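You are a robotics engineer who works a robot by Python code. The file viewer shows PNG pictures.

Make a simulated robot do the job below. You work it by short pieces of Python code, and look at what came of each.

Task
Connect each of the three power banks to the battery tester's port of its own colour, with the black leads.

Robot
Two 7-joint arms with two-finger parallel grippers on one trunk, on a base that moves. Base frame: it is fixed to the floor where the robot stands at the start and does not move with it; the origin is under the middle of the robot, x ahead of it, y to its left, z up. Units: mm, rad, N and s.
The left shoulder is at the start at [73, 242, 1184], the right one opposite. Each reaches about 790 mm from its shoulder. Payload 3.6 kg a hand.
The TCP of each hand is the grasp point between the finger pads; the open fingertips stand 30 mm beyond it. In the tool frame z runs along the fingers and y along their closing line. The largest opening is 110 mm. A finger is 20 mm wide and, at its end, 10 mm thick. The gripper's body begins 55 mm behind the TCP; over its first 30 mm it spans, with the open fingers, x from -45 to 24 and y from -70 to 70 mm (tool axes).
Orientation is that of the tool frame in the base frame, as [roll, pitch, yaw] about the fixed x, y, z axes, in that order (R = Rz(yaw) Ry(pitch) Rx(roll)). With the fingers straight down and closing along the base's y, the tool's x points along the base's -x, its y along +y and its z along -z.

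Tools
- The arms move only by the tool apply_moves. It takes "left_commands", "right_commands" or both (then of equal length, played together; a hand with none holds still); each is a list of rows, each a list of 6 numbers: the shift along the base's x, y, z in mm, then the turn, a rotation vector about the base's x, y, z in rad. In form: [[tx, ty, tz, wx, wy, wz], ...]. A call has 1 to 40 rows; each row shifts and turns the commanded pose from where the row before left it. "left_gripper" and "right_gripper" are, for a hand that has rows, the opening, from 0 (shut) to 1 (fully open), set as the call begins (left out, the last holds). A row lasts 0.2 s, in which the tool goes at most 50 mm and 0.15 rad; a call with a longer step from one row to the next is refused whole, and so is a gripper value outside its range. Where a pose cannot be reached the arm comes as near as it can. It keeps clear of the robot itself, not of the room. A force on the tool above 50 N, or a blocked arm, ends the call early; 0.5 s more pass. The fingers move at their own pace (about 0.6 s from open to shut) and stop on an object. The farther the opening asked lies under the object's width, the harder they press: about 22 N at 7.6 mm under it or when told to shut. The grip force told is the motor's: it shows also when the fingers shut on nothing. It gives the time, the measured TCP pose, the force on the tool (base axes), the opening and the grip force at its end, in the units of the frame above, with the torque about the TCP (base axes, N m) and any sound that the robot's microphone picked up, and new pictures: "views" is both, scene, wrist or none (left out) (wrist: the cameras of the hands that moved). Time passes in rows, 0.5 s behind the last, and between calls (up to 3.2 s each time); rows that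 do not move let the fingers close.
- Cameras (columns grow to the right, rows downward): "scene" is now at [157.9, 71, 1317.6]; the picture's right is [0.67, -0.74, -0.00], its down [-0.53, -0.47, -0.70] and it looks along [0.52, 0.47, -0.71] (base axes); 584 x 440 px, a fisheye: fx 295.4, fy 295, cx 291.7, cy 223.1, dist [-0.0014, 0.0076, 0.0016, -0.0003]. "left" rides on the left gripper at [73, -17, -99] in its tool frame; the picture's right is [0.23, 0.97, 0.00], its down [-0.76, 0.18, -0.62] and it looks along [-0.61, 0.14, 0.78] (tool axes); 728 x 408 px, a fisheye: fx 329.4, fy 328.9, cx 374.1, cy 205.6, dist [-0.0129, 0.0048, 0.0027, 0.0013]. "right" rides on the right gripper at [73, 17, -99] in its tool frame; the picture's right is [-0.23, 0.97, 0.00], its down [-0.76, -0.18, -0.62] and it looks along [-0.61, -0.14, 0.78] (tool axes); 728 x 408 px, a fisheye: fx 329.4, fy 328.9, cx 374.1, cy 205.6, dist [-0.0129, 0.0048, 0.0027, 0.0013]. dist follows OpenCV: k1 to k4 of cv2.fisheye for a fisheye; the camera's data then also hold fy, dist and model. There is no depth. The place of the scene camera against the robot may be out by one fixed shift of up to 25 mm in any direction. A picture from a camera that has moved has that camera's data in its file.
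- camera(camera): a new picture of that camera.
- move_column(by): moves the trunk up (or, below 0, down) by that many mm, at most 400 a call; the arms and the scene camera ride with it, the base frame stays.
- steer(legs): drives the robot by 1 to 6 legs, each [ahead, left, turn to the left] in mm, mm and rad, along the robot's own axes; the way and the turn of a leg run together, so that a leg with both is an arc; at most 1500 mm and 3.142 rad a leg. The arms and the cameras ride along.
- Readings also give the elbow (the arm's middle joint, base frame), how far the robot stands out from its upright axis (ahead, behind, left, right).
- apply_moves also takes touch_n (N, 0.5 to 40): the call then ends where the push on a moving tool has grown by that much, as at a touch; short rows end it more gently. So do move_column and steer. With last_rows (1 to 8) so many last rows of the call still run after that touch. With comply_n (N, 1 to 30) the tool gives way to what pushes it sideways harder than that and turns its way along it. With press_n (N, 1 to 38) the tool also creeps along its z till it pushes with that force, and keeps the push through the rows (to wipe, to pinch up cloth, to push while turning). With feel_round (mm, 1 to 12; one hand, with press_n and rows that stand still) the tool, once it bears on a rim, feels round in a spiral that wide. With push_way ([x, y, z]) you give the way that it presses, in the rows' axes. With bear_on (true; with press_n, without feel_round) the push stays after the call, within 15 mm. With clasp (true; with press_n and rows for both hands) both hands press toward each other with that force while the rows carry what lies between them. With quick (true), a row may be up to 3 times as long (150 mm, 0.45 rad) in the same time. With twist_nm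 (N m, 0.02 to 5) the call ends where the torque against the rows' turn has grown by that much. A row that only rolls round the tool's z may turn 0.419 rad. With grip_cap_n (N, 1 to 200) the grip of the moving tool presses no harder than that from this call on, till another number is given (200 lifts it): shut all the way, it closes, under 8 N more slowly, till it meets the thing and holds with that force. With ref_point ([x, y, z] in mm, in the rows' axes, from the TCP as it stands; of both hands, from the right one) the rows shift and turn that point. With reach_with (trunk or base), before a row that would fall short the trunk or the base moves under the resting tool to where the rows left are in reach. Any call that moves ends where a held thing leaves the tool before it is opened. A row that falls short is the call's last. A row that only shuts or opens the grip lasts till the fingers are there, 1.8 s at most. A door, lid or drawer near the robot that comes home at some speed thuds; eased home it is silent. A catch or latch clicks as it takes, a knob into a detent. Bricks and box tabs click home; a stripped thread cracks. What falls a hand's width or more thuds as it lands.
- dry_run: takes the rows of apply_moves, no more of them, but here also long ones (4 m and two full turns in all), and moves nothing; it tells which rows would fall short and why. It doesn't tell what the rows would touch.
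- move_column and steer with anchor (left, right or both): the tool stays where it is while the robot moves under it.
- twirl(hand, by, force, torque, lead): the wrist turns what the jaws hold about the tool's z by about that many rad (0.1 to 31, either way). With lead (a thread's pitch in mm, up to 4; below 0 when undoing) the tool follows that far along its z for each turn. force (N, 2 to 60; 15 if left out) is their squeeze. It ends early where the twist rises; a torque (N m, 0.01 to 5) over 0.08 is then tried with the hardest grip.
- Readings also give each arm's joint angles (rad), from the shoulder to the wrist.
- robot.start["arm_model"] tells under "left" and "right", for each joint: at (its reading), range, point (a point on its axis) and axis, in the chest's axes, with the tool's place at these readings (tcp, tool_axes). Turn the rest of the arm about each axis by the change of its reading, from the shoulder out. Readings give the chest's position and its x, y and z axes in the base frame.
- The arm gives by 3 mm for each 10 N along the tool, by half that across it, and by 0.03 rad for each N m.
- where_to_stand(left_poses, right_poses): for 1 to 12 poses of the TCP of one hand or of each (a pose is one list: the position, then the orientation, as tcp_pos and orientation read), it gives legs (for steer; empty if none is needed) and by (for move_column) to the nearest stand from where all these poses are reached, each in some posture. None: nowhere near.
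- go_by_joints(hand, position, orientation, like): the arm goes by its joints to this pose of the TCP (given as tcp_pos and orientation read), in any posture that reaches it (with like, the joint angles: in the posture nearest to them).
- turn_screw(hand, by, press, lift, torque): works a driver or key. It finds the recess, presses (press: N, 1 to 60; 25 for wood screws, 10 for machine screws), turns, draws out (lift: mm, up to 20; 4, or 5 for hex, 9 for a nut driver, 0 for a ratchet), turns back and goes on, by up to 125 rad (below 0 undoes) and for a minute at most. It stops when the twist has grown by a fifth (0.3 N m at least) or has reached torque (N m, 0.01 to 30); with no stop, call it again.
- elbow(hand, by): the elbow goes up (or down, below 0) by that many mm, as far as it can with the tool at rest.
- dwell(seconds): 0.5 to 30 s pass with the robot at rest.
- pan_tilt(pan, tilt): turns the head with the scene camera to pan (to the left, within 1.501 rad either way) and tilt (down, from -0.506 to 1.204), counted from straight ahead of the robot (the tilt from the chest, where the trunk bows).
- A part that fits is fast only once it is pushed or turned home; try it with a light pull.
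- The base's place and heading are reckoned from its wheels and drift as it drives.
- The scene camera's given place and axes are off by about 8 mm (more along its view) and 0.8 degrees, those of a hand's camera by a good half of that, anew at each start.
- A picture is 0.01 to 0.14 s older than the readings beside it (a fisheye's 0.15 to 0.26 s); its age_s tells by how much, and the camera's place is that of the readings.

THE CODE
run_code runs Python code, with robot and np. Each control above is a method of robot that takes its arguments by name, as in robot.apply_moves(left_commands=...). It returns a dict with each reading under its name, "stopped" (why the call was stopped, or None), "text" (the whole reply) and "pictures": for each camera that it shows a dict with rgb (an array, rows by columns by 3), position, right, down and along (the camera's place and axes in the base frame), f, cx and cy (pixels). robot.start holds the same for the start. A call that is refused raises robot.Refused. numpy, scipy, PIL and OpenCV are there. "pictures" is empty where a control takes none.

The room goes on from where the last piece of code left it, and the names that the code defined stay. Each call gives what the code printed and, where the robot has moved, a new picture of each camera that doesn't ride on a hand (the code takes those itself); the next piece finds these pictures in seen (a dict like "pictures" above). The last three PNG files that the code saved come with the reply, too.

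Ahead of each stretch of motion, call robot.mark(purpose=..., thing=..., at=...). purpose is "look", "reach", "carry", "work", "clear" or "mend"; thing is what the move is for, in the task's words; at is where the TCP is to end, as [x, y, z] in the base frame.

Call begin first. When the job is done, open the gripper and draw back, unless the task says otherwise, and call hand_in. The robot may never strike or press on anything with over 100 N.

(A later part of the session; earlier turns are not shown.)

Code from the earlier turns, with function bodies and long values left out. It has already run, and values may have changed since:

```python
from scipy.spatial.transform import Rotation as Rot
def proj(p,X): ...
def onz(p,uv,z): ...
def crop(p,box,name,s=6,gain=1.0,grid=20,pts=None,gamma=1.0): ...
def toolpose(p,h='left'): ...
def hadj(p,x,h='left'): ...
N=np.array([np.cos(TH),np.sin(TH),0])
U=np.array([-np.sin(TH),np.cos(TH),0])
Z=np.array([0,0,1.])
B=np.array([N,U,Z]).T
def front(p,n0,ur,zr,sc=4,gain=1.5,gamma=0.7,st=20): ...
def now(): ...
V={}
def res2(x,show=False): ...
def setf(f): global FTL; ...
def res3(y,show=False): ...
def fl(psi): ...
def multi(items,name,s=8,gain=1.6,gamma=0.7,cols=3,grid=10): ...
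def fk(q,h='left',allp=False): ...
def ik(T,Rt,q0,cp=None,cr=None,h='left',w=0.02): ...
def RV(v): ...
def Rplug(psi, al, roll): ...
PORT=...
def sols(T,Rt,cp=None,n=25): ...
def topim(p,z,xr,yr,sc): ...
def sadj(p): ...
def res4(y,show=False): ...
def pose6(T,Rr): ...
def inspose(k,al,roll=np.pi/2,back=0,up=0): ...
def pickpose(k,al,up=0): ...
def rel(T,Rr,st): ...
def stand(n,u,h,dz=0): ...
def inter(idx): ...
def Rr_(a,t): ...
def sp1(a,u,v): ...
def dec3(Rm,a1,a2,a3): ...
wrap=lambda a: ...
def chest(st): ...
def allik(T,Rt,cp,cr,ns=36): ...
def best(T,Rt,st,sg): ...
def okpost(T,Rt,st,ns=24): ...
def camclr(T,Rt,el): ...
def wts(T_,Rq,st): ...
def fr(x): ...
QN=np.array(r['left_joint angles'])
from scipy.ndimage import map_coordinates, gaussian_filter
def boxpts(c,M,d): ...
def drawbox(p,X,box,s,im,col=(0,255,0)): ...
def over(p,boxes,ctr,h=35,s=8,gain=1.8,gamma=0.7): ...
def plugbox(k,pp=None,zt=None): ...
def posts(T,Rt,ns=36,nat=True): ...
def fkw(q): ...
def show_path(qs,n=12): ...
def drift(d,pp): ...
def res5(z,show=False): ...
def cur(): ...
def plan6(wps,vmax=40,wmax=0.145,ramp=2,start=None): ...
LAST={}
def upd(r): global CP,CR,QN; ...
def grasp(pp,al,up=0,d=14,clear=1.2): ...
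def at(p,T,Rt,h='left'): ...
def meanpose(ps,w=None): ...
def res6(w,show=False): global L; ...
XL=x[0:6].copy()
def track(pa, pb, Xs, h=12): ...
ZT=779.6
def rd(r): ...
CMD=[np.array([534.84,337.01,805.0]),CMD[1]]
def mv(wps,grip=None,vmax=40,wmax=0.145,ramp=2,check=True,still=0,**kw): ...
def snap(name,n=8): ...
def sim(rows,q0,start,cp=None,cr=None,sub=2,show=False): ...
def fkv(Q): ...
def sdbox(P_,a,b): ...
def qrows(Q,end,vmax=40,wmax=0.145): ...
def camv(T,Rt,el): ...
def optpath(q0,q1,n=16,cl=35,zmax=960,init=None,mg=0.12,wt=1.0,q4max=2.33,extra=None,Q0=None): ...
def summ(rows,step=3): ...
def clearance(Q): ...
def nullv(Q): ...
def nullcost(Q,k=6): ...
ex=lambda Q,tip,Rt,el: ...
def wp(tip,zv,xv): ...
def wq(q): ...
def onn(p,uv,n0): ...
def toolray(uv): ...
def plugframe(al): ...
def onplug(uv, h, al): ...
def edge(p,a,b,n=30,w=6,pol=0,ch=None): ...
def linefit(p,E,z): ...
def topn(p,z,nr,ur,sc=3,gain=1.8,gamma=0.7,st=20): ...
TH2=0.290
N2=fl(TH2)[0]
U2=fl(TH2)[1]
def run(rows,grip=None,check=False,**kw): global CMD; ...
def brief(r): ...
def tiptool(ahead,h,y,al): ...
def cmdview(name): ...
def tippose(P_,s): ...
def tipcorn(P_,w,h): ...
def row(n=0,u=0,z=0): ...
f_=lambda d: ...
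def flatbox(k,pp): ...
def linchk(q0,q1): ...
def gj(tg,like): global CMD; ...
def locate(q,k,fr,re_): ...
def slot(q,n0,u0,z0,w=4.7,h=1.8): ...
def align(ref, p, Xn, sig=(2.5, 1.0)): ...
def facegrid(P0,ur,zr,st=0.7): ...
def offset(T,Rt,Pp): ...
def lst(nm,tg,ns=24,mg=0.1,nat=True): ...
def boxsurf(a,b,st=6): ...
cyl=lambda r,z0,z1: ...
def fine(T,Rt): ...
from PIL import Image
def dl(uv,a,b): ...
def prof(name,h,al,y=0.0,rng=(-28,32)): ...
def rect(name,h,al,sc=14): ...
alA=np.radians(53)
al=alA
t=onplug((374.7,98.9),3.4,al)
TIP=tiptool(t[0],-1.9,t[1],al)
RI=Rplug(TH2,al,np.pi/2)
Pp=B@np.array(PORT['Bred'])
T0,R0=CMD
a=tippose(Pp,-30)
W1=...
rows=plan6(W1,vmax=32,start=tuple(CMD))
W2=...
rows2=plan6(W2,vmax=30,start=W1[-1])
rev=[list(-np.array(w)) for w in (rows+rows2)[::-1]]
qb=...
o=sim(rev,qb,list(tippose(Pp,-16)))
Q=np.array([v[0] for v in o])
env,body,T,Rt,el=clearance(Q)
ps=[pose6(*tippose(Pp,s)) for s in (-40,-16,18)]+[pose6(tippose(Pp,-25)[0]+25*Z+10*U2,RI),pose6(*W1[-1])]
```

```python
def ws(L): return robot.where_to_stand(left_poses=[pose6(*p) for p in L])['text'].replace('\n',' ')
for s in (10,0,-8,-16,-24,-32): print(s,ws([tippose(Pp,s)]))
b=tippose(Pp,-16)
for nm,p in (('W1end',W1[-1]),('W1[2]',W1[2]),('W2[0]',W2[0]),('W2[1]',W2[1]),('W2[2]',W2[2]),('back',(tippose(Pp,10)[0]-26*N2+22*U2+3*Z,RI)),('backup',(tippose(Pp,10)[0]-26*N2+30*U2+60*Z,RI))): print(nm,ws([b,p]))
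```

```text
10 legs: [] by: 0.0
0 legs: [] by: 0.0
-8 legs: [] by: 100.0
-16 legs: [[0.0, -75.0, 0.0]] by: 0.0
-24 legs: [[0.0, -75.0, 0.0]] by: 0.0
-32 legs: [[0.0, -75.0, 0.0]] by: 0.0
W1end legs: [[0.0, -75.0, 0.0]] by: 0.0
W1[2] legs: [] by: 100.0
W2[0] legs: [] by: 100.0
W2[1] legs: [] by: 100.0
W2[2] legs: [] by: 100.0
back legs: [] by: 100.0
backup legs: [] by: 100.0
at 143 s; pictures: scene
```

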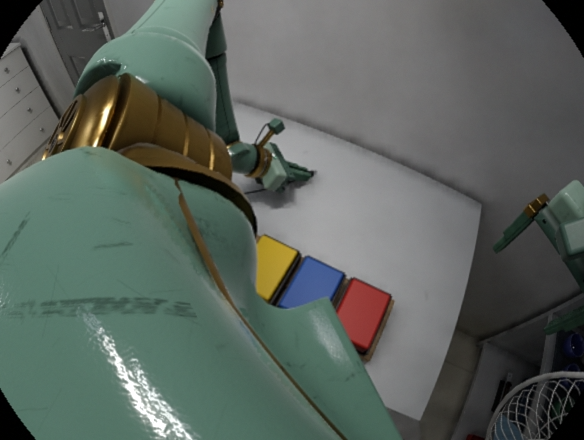

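```python
import time
def drows(wps,start=None):
    T,Rt=start or CMD; o=[]
    for T2,R2 in wps:
        o.append(list(map(float,np.r_[T2-T,Rot.from_matrix(R2@Rt.T).as_rotvec()]))); T,Rt=T2,R2
    return o
t0=time.time()
for dz in (0,50,100,130,160,200):
    sh=lambda p:(p[0]-dz*Z,p[1])
    L=[sh(W1[2]),sh(W1[3]),sh(W2[0]),sh(wp((370,200,860),(.74,-.67,0),(.67,.74,0)))]+[sh(tippose(Pp,s)) for s in (16,8,0,-8,-16,-24,-32,-40)]
    print(dz,robot.dry_run(left_commands=drows(L))['text'][:150])
print(time.time()-t0)
```

```text
0 left hand would fall short: row 7, 8, 9, 10, 11, 12 (row 7: the arm would meet the robot's body; short by 10.0 mm and 0.0 rad; no clear posture reache
50 left hand would fall short: row 8, 9, 10, 11, 12 (row 8: the arm would meet the robot's body; short by 7.0 mm and 0.0 rad; no clear posture reaches th
100 left hand would fall short: row 5, 6, 7, 8, 9, 10, 11, 12 (row 5: the arm would meet the robot's body; short by 26.0 mm and 0.035 rad; no clear postur
130 left hand would fall short: row 5, 6, 7, 8, 9, 10, 11, 12 (row 5: the arm would meet the robot's body; short by 26.0 mm and 0.035 rad; no clear postur
160 left hand would fall short: row 5, 6, 7, 8, 9, 10, 11, 12 (row 5: the arm would meet the robot's body; short by 29.0 mm and 0.035 rad; no clear postur
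200 left hand would fall short: row 5, 6, 7, 8, 9, 10, 11, 12 (row 5: the arm would meet the robot's body; short by 62.0 mm and 0.07 rad; no clear posture
4.514647006988525
at 143 s; pictures: scene
```

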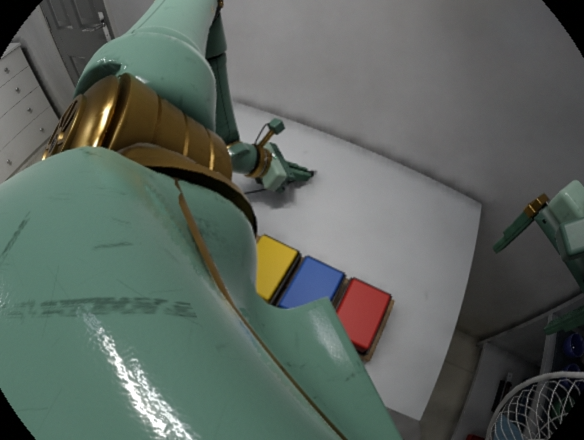

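```python
robot.mark(purpose='carry',thing="wide plug of the third lead to the red power bank",at=list(map(float,tippose(Pp,-16)[0])))
r=robot.move_column(by=100); brief(r); upd(r)
print({k:r[k] for k in ('chest position','chest axes','right_tcp_pos','right_elbow','trunk travel left (down, up)')})
mp=meanpose([cur(),rd(r)],[1,2]); print((mp[0]-CMD[0])@B,1000*Rot.from_matrix(mp[1]@CMD[1].T).as_rotvec())
CMD=[CMD[0]+100*Z,CMD[1]] if np.linalg.norm(mp[0]-CMD[0]-100*Z)<4 else list(mp)
L=[W1[2],W1[3],W2[0],wp((370,200,860),(.74,-.67,0),(.67,.74,0))]+[tippose(Pp,s) for s in (16,8,0,-8,-16,-24,-32,-40)]
print(robot.dry_run(left_commands=drows(L))['text'])
```

```text
{'stopped': None, 'time': 145.0, 'contact_force': [-0.1, -0.7, 0.5], 'moment': [0.0, 0.01, 0.02], 'width': 8.0, 'joint angles': [-0.304, 1.672, -0.824, 1.88, -1.007, -0.7, -0.223], 'elbow': [335.5, 669.0, 1287.3]}
{'chest position': [97.2, 166.3, 1288.3], 'chest axes': [[0.9297, -0.361, -0.0725], [0.362, 0.9322, -0.0003], [0.0677, -0.026, 0.9974]], 'right_tcp_pos': [473.9, 87.5, 1168.6], 'right_elbow': [307.3, -143.1, 1404.3], 'trunk travel left (down, up)': [-402.0, 361.0]}
[ -0.84  -1.14 100.46] [ 0.66  1.5  -3.28]
left hand would fall short: row 10, 11, 12 (row 10: the arm would meet the robot's body; short by 6.0 mm and 0.0 rad; no clear posture reaches the last pose from here; it does with the base -71.0 mm ahead and -71.0 to the left; it does with the tool turned by [0.0, 0.0, -0.262] rad about the base axes; with reach_with the robot looks for a place from which the rows are in reach)
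at 145 s; pictures: scene
```

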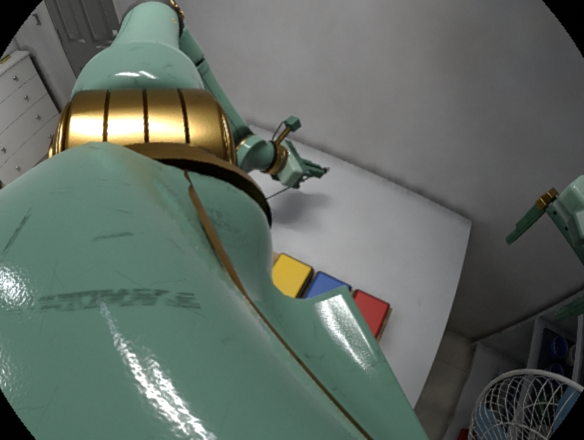

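```python
W1=[wp((585,405,920),(.5,-.67,-.54),(.4,-.4,.82)),wp((430,455,937),(.4,-.83,-.38),(.56,-.12,.8)),wp((300,420,903),(.58,-.81,-.12),(.79,.5,.32))]
RIy=lambda d:RV([0,0,-d])@RI
def tp(s,du,dz,d): return (Pp+s*N2+du*U2+dz*Z-RIy(d)@TIP,RIy(d))
W2=[wp((312,310,884),(.7,-.71,-.03),(.71,.7,.06)),tp(-26,75,48,0.08),tp(-15,14,18,0.03),tippose(Pp,-11)]
rows=plan6(W1,vmax=32,start=tuple(CMD)); rows2=plan6(W2,vmax=28,start=W1[-1]); print(len(rows),len(rows2)); summ(rows+rows2+[row(11),row(18)],2)
```

```text
18 14
1 [-0.31  1.7  -0.86  1.89 -1.05 -0.75 -0.16] tip [694. 353. 891.] el [ 510.  547. 1296.] z [ 0.61 -0.51 -0.6 ] x [ 0.46 -0.39  0.8 ] env 96 0 cam 115
3 [-0.36  1.79 -1.01  1.93 -1.2  -0.99  0.06] tip [651. 376. 906.] el [ 514.  541. 1320.] z [ 0.57 -0.58 -0.58] x [ 0.41 -0.41  0.82] env 93 3 cam 115
5 [-0.4   1.82 -1.18  1.95 -1.3  -1.25  0.22] tip [596. 401. 918.] el [ 514.  539. 1327.] z [ 0.51 -0.66 -0.55] x [ 0.39 -0.39  0.83] env 75 5 cam 110
7 [-0.44  1.78 -1.33  1.93 -1.35 -1.5   0.35] tip [538. 422. 926.] el [ 509.  546. 1316.] z [ 0.46 -0.73 -0.51] x [ 0.42 -0.33  0.85] env 64 0 cam 100
9 [-0.49  1.7  -1.45  1.87 -1.38 -1.73  0.51] tip [480. 441. 933.] el [ 497.  557. 1294.] z [ 0.42 -0.79 -0.45] x [ 0.48 -0.22  0.85] env 55 0 cam 89
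11 [-0.54  1.56 -1.53  1.77 -1.38 -1.98  0.72] tip [420. 457. 937.] el [ 475.  572. 1259.] z [ 0.4  -0.84 -0.36] x [ 0.58 -0.08  0.81] env 59 0 cam 77
13 [-0.59  1.38 -1.55  1.67 -1.35 -2.17  0.97] tip [367. 454. 931.] el [ 440.  585. 1216.] z [ 0.43 -0.87 -0.26] x [0.7  0.14 0.7 ] env 51 4 cam 74
15 [-0.62  1.21 -1.52  1.59 -1.31 -2.27  1.2 ] tip [330. 439. 918.] el [ 402.  590. 1180.] z [ 0.5  -0.85 -0.18] x [0.77 0.34 0.54] env 56 1 cam 79
17 [-0.65  1.07 -1.48  1.54 -1.28 -2.31  1.4 ] tip [305. 423. 906.] el [ 368.  589. 1154.] z [ 0.56 -0.82 -0.13] x [0.79 0.49 0.36] env 58 1 cam 86
19 [-0.64  1.03 -1.47  1.54 -1.28 -2.31  1.44] tip [301. 411. 901.] el [ 359.  586. 1145.] z [ 0.59 -0.8  -0.11] x [0.79 0.54 0.3 ] env 57 1 cam 89
21 [-0.57  0.96 -1.46  1.59 -1.29 -2.24  1.46] tip [305. 367. 893.] el [ 350.  576. 1123.] z [ 0.65 -0.76 -0.06] x [0.76 0.63 0.17] env 48 1 cam 94
23 [-0.49  0.87 -1.47  1.65 -1.29 -2.16  1.41] tip [311. 314. 885.] el [ 342.  559. 1096.] z [ 0.7  -0.71 -0.03] x [0.71 0.7  0.06] env 52 1 cam 97
25 [-0.39  0.8  -1.49  1.71 -1.28 -2.06  1.3 ] tip [321. 260. 880.] el [ 341.  537. 1072.] z [ 0.73 -0.69 -0.02] x [0.69 0.73 0.02] env 42 1 cam 97
27 [-0.29  0.71 -1.49  1.73 -1.26 -1.98  1.19] tip [333. 207. 875.] el [ 340.  511. 1047.] z [ 0.75 -0.66 -0.  ] x [0.66 0.75 0.  ] env 31 1 cam 98
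29 [-0.21  0.58 -1.47  1.67 -1.21 -1.91  1.11] tip [342. 155. 860.] el [ 332.  476. 1021.] z [ 0.77 -0.64  0.  ] x [ 0.64  0.77 -0.  ] env 13 1 cam 99
31 [-0.16  0.45 -1.43  1.52 -1.18 -1.88  1.12] tip [350. 120. 833.] el [ 317.  440. 1001.] z [ 0.8 -0.6 -0. ] x [0.6 0.8 0. ] env -5 1 cam 101
33 [-0.14  0.44 -1.42  1.49 -1.17 -1.87  1.14] tip [362. 115. 825.] el [320. 434. 999.] z [ 0.8  -0.59 -0.  ] x [0.59 0.8  0.  ] env -17 1 cam 102
34 [-0.12  0.47 -1.41  1.51 -1.15 -1.84  1.13] tip [380. 115. 825.] el [ 332.  437. 1001.] z [ 0.8  -0.59 -0.  ] x [0.59 0.8  0.  ] env -25 1 cam 103
max ik err 0.0 min arm clearance -4.0 | every row is in reach
at 145 s; pictures: scene
```

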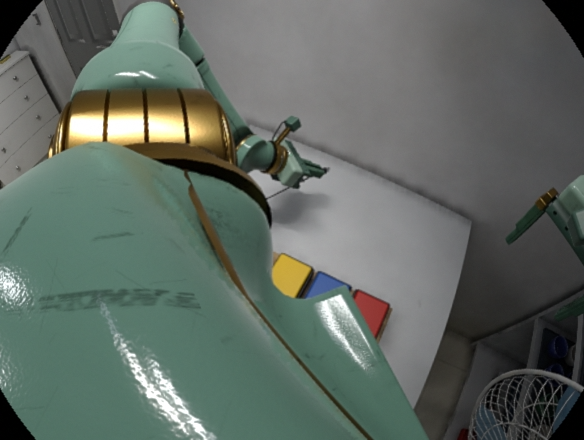

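```python
r=run(rows,check=True)
print([l for l in r['text'].split('\n') if 'heard' in l or 'sound' in l])
q=snap('u1'); crop(q,(0,0,728,408),'l.png',s=2,gain=1.5,gamma=0.7,grid=0)
```

```text
{'stopped': None, 'time': 149.1, 'contact_force': [0.3, 0.7, -0.7], 'moment': [0.0, 0.03, -0.04], 'width': 8.0, 'joint angles': [-0.654, 1.047, -1.47, 1.524, -1.274, -2.321, 1.433], 'elbow': [185.5, 665.7, 1150.0]}
rows 18 CMD nuz [282.66 444.22 906.59] meas-cmd [1.14 0.09 0.3 ] [-0.41  2.17  0.11] mrad [ 7.08 -0.05 -3.21] F nuz [ 0.48  0.59 -0.7 ]
[]
at 149 s; pictures: scene, l.png
```

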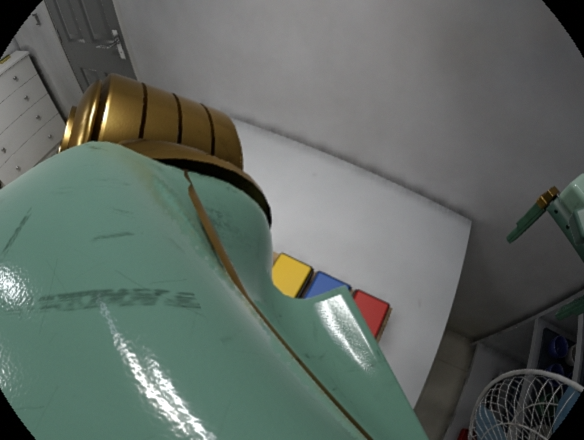

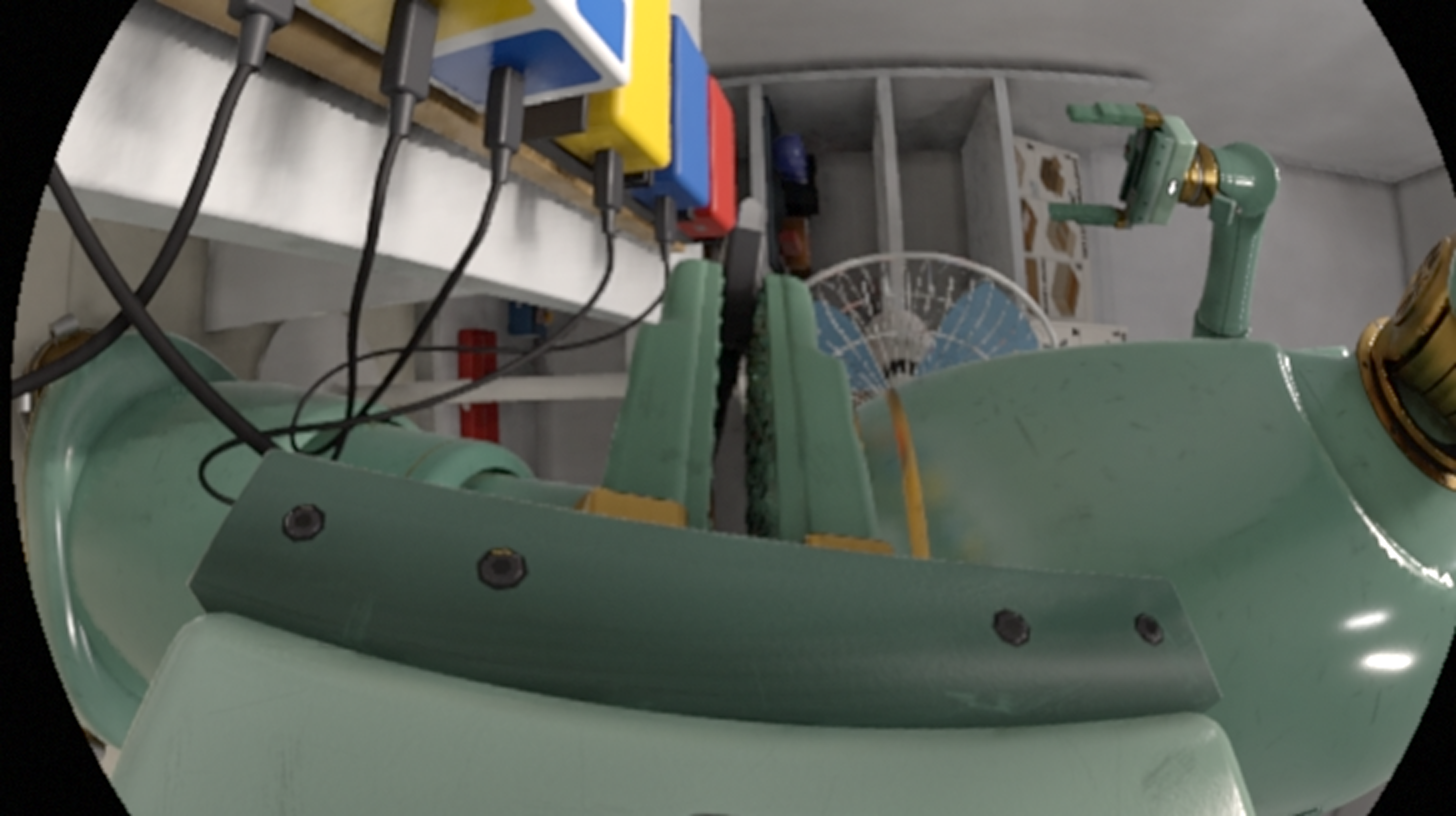

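```python
rows2=plan6(W2[:2],vmax=28,start=tuple(CMD))
r=run(rows2,check=True)
F=np.linalg.norm(r['left_contact_force'])
snap('u2',3)
if F<2.5:
    r=mv(W2[2:],vmax=12,ramp=1,touch_n=4)
print([l for l in r['text'].split('\n') if 'heard' in l or 'sound' in l])
crop(hadj(V['u2'],XL),(0,0,728,408),'l0.png',s=2,gain=1.5,gamma=0.7,grid=0)
q=snap('u3'); crop(q,(0,0,728,408),'l.png',s=2,gain=1.5,gamma=0.7,grid=0)
crop(q,(320,30,440,170),'c.png',s=7,gain=1.5,gamma=0.7,grid=10,pts=proj(q,np.array(tipcorn(Pp,15,7.1))))
```

```text
{'stopped': None, 'time': 151.6, 'contact_force': [0.0, 0.7, 0.2], 'moment': [0.04, 0.0, -0.01], 'width': 8.0, 'joint angles': [-0.265, 0.681, -1.492, 1.731, -1.248, -1.95, 1.15], 'elbow': [189.3, 577.7, 1042.7]}
rows 11 CMD nuz [313.22 211.71 872.96] meas-cmd [-0.43 -1.44  2.55] [-1.28 -1.11  1.74] mrad [ 0.82  2.36 -6.27] F nuz [0.19 0.67 0.2 ]
{'stopped': None, 'time': 155.8, 'contact_force': [-0.3, 0.6, 0.0], 'moment': [0.0, -0.02, -0.03], 'width': 8.0, 'joint angles': [-0.166, 0.419, -1.407, 1.471, -1.196, -1.869, 1.136], 'elbow': [177.4, 503.8, 999.3]}
rows 9 CMD nuz [327.25 132.83 824.96] meas-cmd [ 0.11 -2.69  1.97] [-1.6  -1.21  1.04] mrad [-2.8  -2.19 -3.48] F nuz [-0.12  0.66  0.  ]
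[]
at 158 s; pictures: scene, l0.png, l.png, c.png
```

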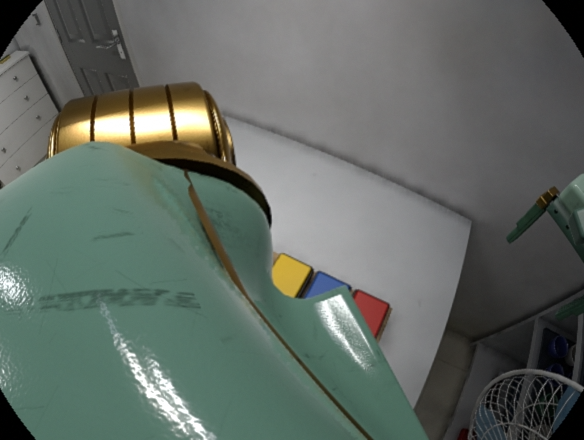

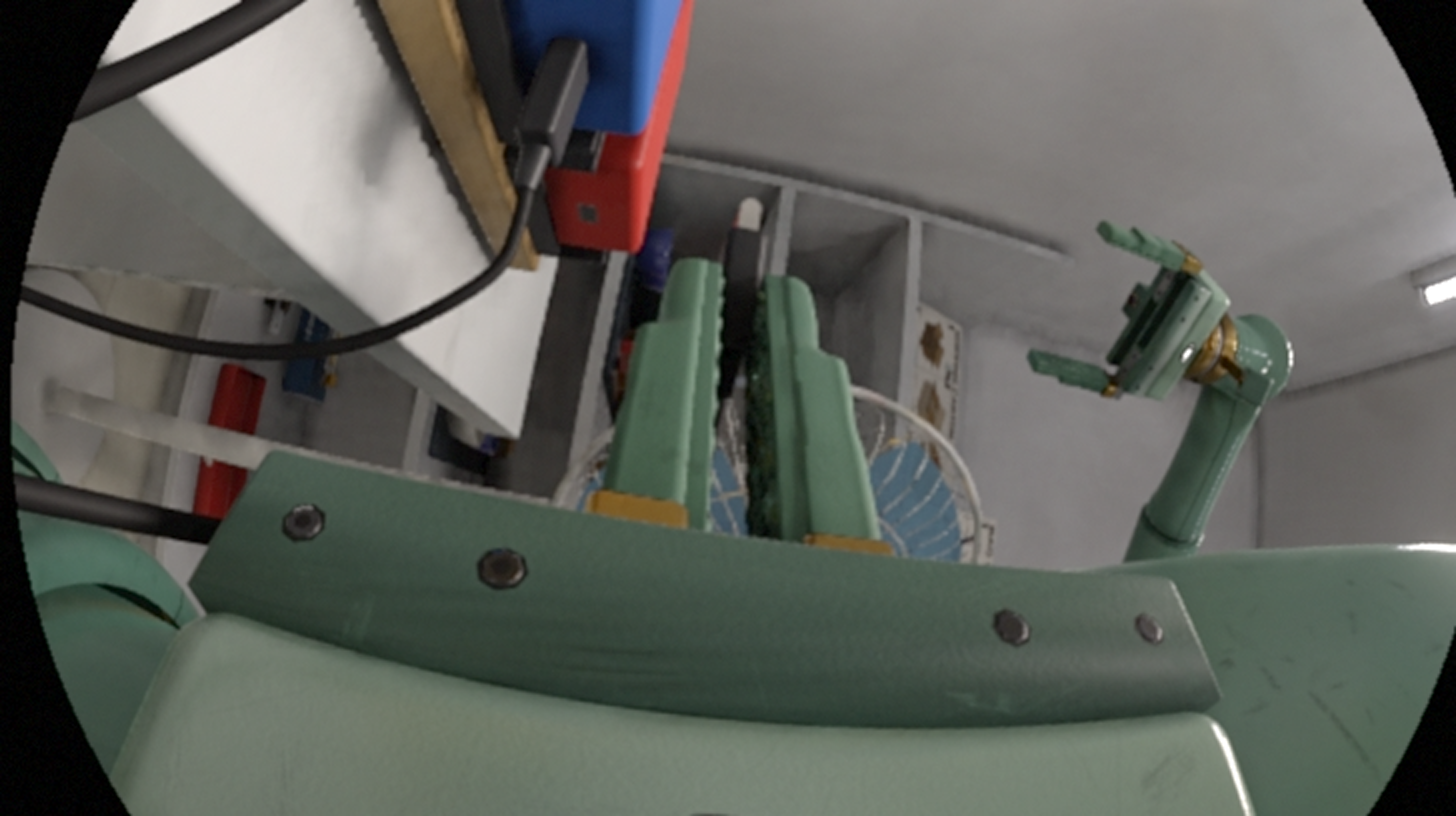

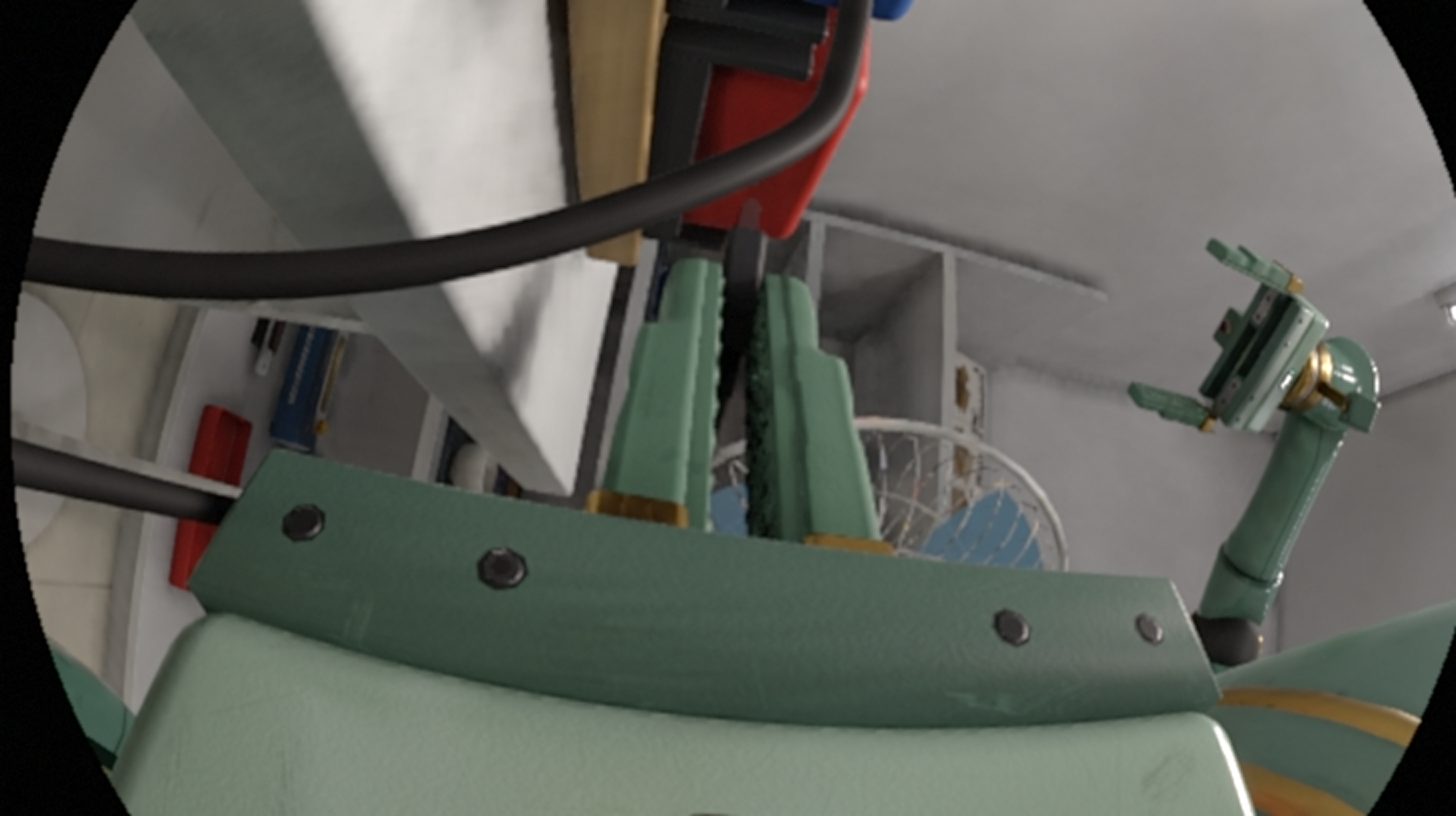

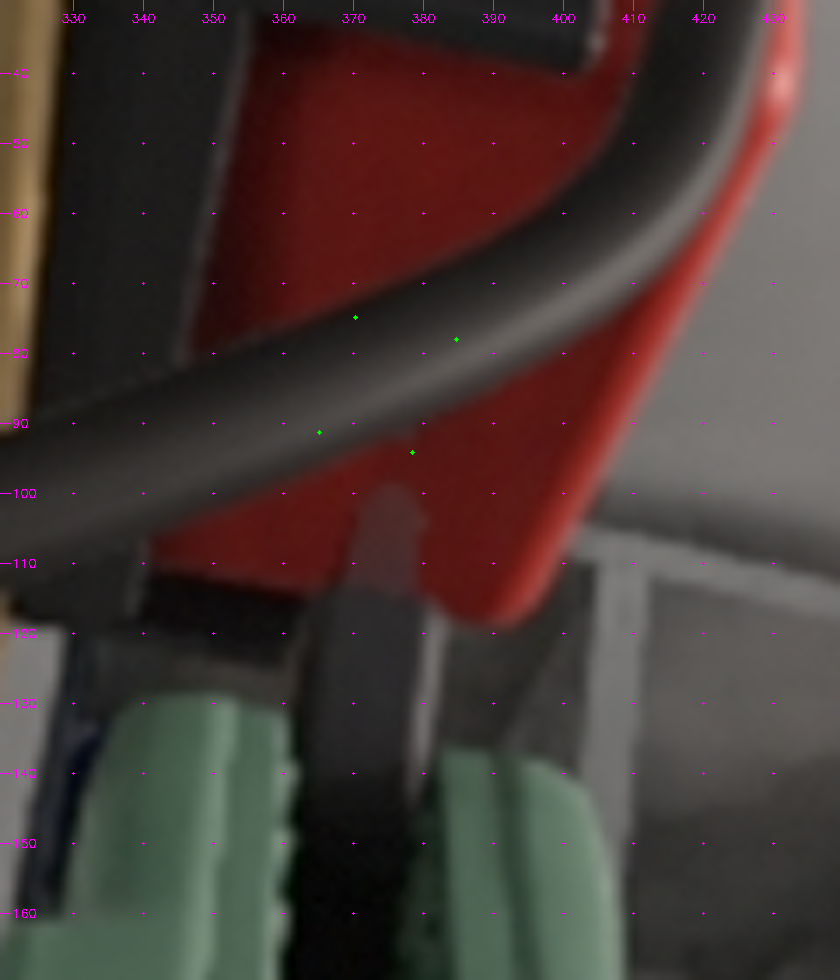

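```python
def redonly(p):
    p=dict(p); a=np.asarray(p['rgb']).astype(float); k=np.clip(a[...,0]-a[...,2],0,None); p['rgb']=np.dstack([k,k,k]); return p
PY=np.array([387.9,294.6,824.85]); D=-181*U2; P0=PY+D@B; Pp=B@P0; print(P0)
def shifted(p): T,Rt=toolpose(p); return at(p,T+D,Rt)
q3=hadj(V['u3'],XL)
def cordmask(uv):
    pts=np.array([(300,107),(323,101),(350,91),(375,82),(395,73),(408,63),(416,50),(421,32),(425,10)],float); d=np.full(len(uv),1e9)
    for a,b in zip(pts[:-1],pts[1:]):
        s=np.clip((uv-a)@(b-a)/((b-a)@(b-a)),0,1); d=np.minimum(d,np.linalg.norm(uv-a-s[:,None]*(b-a),axis=1))
    return d>14
G=facegrid(P0,(252-181,345-181),(803,848))
ref=shifted(redonly(V['s2'])); ur=proj(hadj(ref,XL),G@B.T)
ok=(dl(ur,(320,74),(410,15))>17)&(ur[:,1]>4)&cordmask(proj(q3,G@B.T))
T,Rt=align(ref,redonly(V['u3']),G[ok],sig=(1.5,1.0)); o=offset(T,Rt,Pp); TA=T
T3,R3=toolpose(V['s3']); ref3=shifted(redonly(at(V['s3'],T3+B@np.array([-0.29,-0.09,0.27]),R3))); ur=proj(hadj(ref3,XL),G@B.T)
ok=(dl(ur,(320,121),(440,45))>20)&cordmask(proj(q3,G@B.T))
T,Rt=align(ref3,redonly(V['u3']),G[ok],sig=(1.5,1.0)); o=offset(T,Rt,Pp)
qa=hadj(at(V['u3'],T,Rt),XL)
Image.fromarray(np.vstack([np.hstack([front(qq,P0[0],(70,165),(797,848),sc=7,st=10) for qq in L_]) for L_ in ((hadj(shifted(V['s2']),XL),hadj(shifted(at(V['s3'],T3+B@np.array([-0.29,-0.09,0.27]),R3)),XL)),(qa,q3),(hadj(V['u2'],XL),hadj(V['u1'],XL)))])).save('f.png')
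```

```text
[389.71 113.61 824.85]
align d nuz [ 1.58 -3.25  0.92] rms 0.08 2559
slot - tip (n,u,z) [10.1   4.19 -1.36]
align d nuz [ 1.4  -3.15  0.86] rms 0.077 2994
slot - tip (n,u,z) [10.27  4.09 -1.3 ]
at 158 s; pictures: f.png
```

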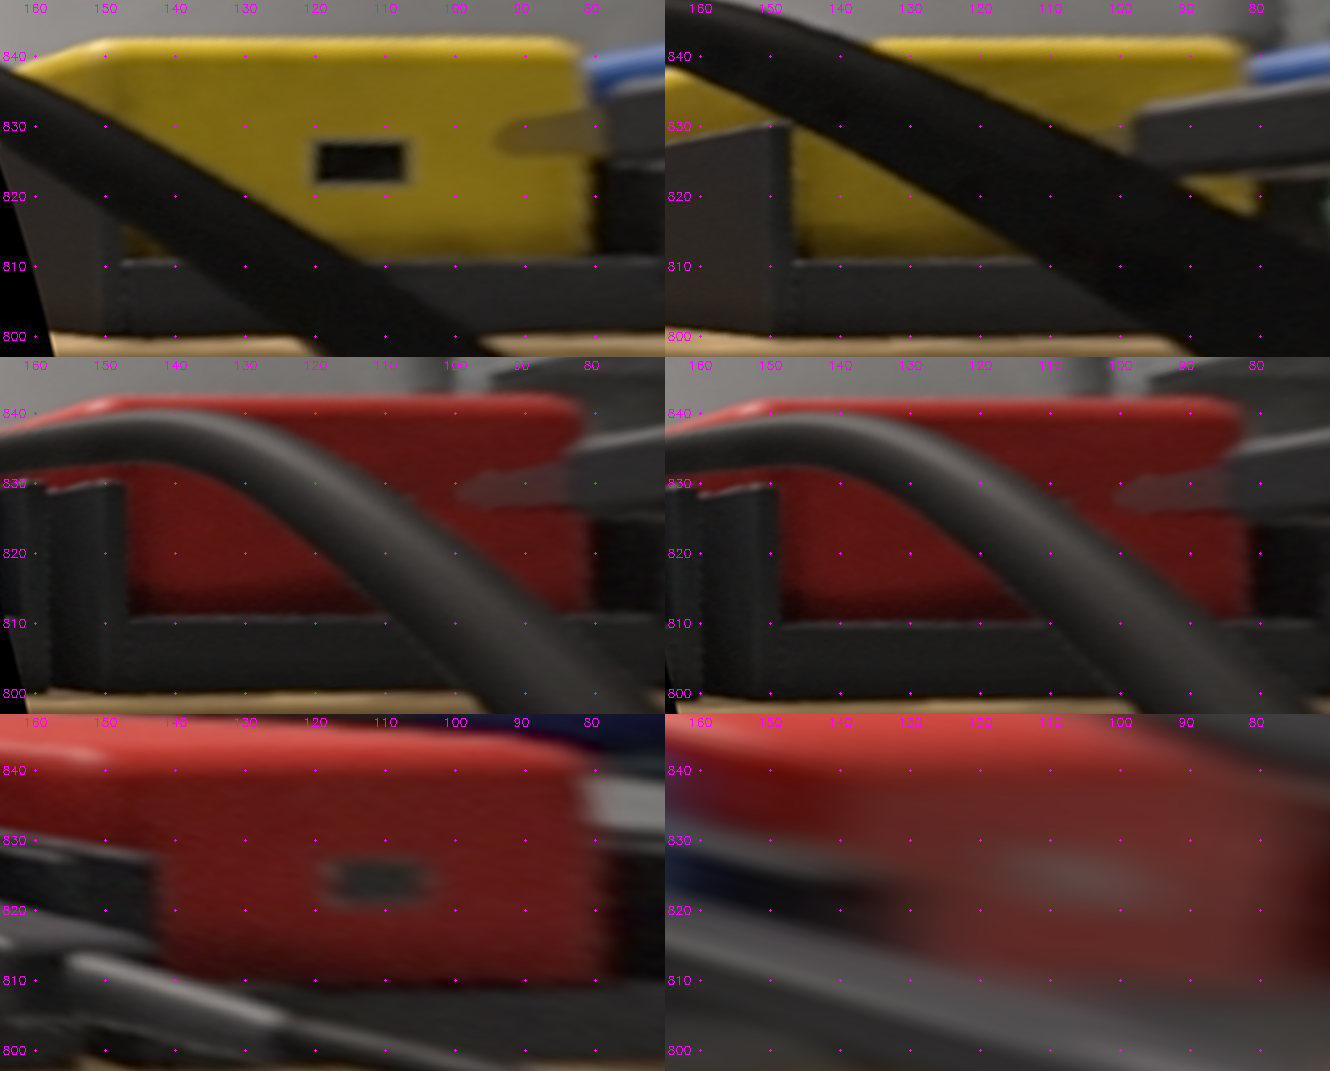

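```python
def lum(q,X):
    uv=proj(q,X@B.T); a=np.asarray(q['rgb']).astype(float); return map_coordinates(a@[.3,.59,.11],[uv[:,1],uv[:,0]],order=3)
def zprof(q,P,du,zr):
    zs=np.arange(*zr,0.02); return zs,np.mean([lum(q,np.c_[np.full(len(zs),P[0]-0.01*d),np.full(len(zs),P[1]+d),zs]) for d in np.linspace(*du,15)],0)
def uprof(q,P,ur,zr):
    us=np.arange(*ur,0.02); return us,np.mean([lum(q,np.c_[P[0]-0.01*us,P[1]+us,np.full(len(us),z)]) for z in np.linspace(*zr,15)],0)
def edge(x,v,sg):
    d=np.clip(sg*np.gradient(gaussian_filter(v,6)),0,None); w=np.clip(d-0.5*d.max(),0,None); return round(float((w*x).sum()/w.sum()),2)
Q={'s2':(hadj(V['s2'],XL),PY),'s3':(hadj(at(V['s3'],T3+B@np.array([-0.29,-0.09,0.27]),R3),XL),PY),'p1':(hadj(V['p1'],XL),np.array([388.5,203.9,824])),'u3':(q3,P0)}
for k,(qq,P) in Q.items():
    du=(14,30)
    e=dict(tab=edge(*zprof(qq,P,du,(770,778)),-1),bot=edge(*zprof(qq,P,du,(774,784)),1),top=edge(*zprof(qq,P,du,(797,804)),-1),lipa=edge(*zprof(qq,P,du,(807,811)),1),lipb=edge(*zprof(qq,P,du,(809,813)),-1),post=edge(*uprof(qq,P,(30,39),(816,820)),-1),right=edge(*uprof(qq,P,(-37,-28),(819,822)),1))
    print(k,e,'cam',(np.array(qq['position'])@B-P).round(1))
Image.fromarray(np.vstack([np.hstack([front(Q[k][0],Q[k][1][0],(Q[k][1][1]-45,Q[k][1][1]+55),(768,848),sc=7,st=10)[:560,:700] for k in ks]) for ks in (('s2','s3'),('p1','u3'))])).save('f.png')
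```

```text
s2 {'tab': 776.83, 'bot': 781.16, 'top': 799.58, 'lipa': 810.09, 'lipb': 811.17, 'post': 30.73, 'right': -33.03} cam [-106.5  134.7  -14.4]
s3 {'tab': 776.35, 'bot': 780.87, 'top': 799.58, 'lipa': 810.16, 'lipb': 811.23, 'post': 33.47, 'right': -33.2} cam [-94.6 135.2 -14.5]
p1 {'tab': 775.11, 'bot': 779.63, 'top': 798.24, 'lipa': 808.85, 'lipb': 809.98, 'post': 31.69, 'right': -33.31} cam [-112.   133.3  -12.5]
u3 {'tab': 775.41, 'bot': 779.93, 'top': 798.67, 'lipa': 809.29, 'lipb': 810.34, 'post': 32.86, 'right': -32.28} cam [-98.9 134.5 -13.9]
at 158 s; pictures: f.png
```

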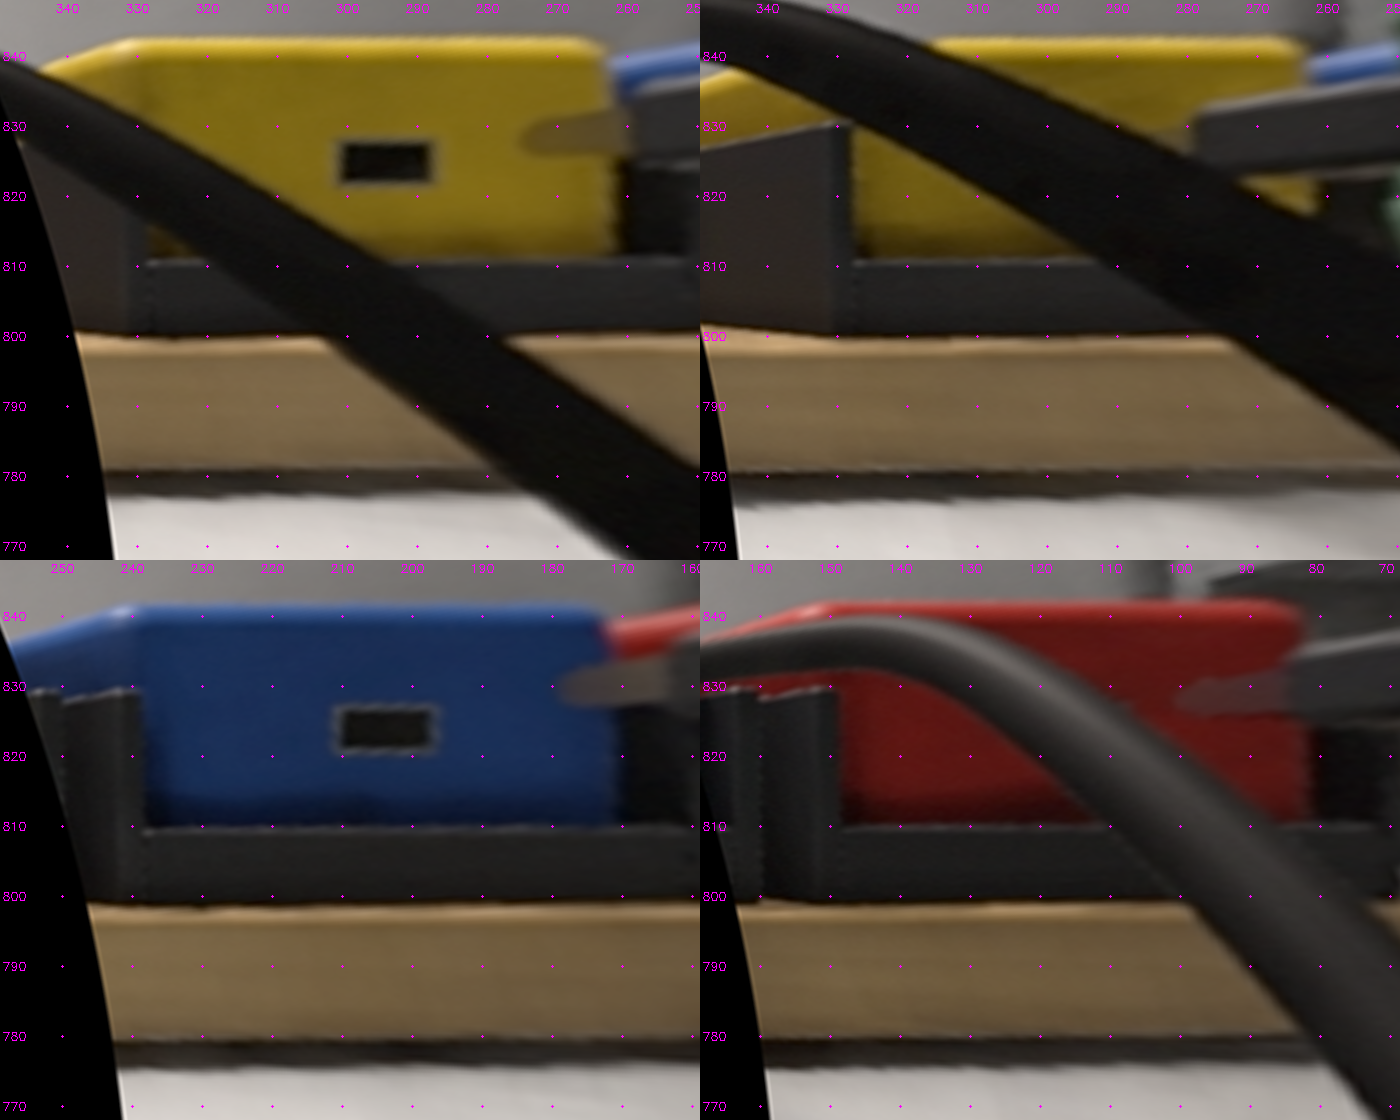

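```python
REFR=at(V['u3'],toolpose(V['u3'])[0]+B@np.array([1.0,-2.45,0.87]),toolpose(V['u3'])[1]); offset(*toolpose(REFR),Pp)
r=run([row(3.4,1.7,-0.6),row(2.6,0.7,-0.3)])
q=snap('u4'); crop(q,(0,0,728,408),'l.png',s=2,gain=1.5,gamma=0.7,grid=0)
crop(q,(320,30,440,170),'c.png',s=7,gain=1.5,gamma=0.7,grid=10)
```

```text
slot - tip (n,u,z) [10.67  3.38 -1.3 ]
{'stopped': None, 'time': 162.2, 'contact_force': [0.1, 0.7, -0.4], 'moment': [-0.01, -0.03, 0.01], 'width': 8.0, 'joint angles': [-0.161, 0.435, -1.403, 1.478, -1.194, -1.859, 1.14], 'elbow': [182.2, 505.3, 1000.9]}
rows 2 CMD nuz [333.23 135.29 824.06] meas-cmd [-1.45 -2.54  2.95] [-0.88 -1.01  1.64] mrad [-2.43 -2.33 -3.73] F nuz [ 0.29  0.65 -0.4 ]
at 164 s; pictures: scene, l.png, c.png
```

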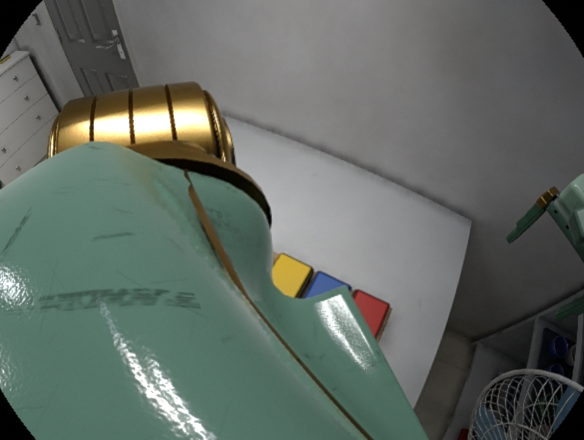

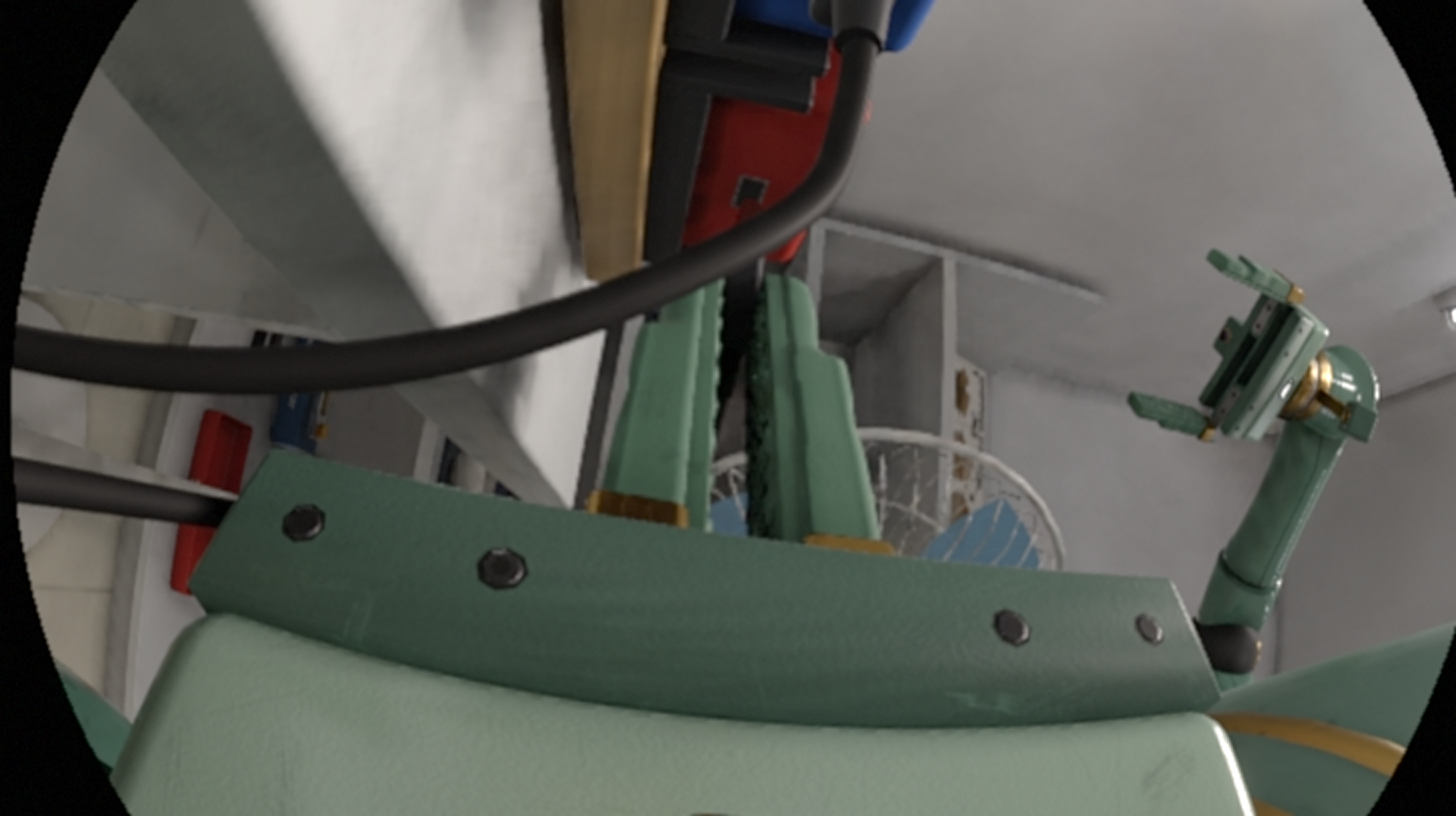

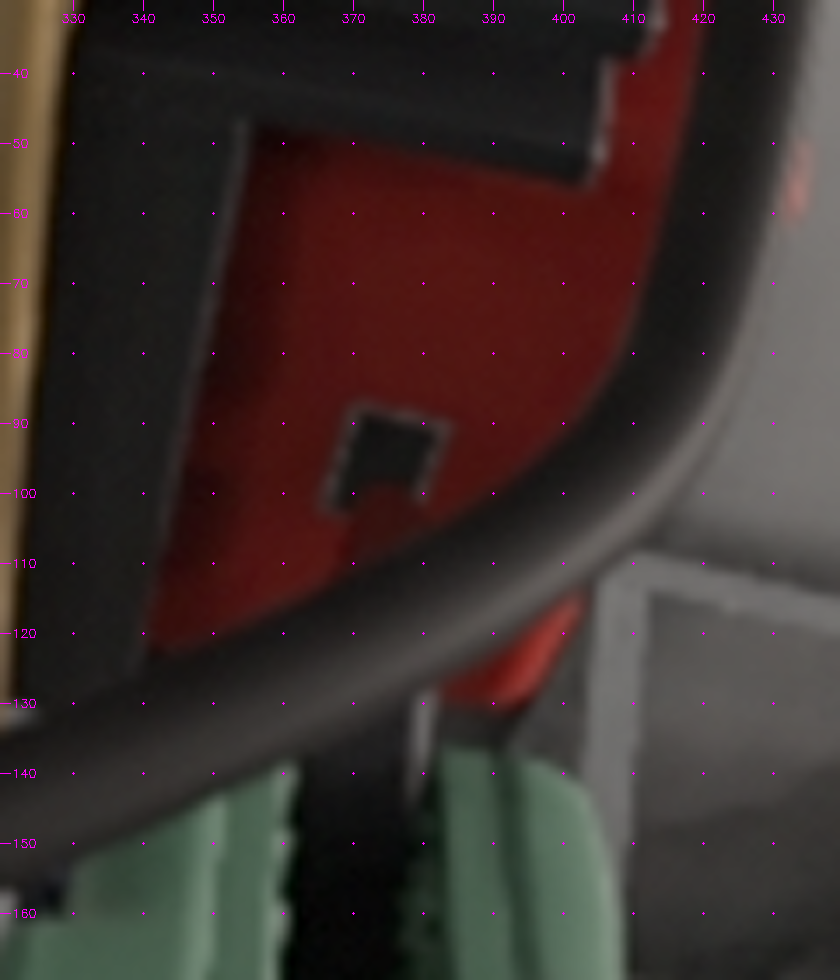

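```python
def polyd(uv,pts):
    pts=np.array(pts,float); d=np.full(len(uv),1e9)
    for a,b in zip(pts[:-1],pts[1:]):
        s=np.clip((uv-a)@(b-a)/((b-a)@(b-a)),0,1); d=np.minimum(d,np.linalg.norm(uv-a-s[:,None]*(b-a),axis=1))
    return d
G=facegrid(P0,(70,165),(776,848)); G[G[:,2]<799,0]-=9; q4=hadj(V['u4'],XL)
ok=cordmask(proj(hadj(REFR,XL),G@B.T))&(polyd(proj(q4,G@B.T),[(250,167),(320,144),(360,128),(390,111),(408,95),(418,75),(424,50),(428,20)])>14)&(proj(hadj(REFR,XL),G@B.T)[:,1]>4)
T,Rt=align(REFR,V['u4'],G[ok],sig=(1.5,1.0)); o=offset(T,Rt,Pp)
qa=hadj(at(V['u4'],T,Rt),XL)
crop(qa,(345,70,405,125),'c.png',s=14,gain=2,gamma=0.7,grid=10,pts=proj(qa,np.array(tipcorn(Pp,15,7.1)+tipcorn(T+Rt@TIP,12,4.5))))
Image.fromarray(np.vstack([front(qq,P0[0],(78,155),(806,845),sc=11,st=5,gain=1.8) for qq in (hadj(shifted(V['s2']),XL),qa)])).save('f.png')
# table edge
for uv in ((135,25),(175,100),(205,150),(250,205),(275,240)): print((onz(qa,uv,ZT+0.8)@B).round(1))
print('rail corner at home',((T+(o[0]+10.5)*N2+Rt@np.array([24,-56,-55]))@B).round(1))
```

```text
align d nuz [ 1.68 -2.57  0.27] rms 0.157 6760
slot - tip (n,u,z) [ 4.22  1.1  -0.1 ]
[325.2 218.7 780.4]
[324.6 199.5 780.4]
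[323.8 178.1 780.4]
[325.7 116.5 780.4]
[325.   15.8 780.4]
rail corner at home [319.2 184.1 769.2]
at 164 s; pictures: c.png, f.png
```

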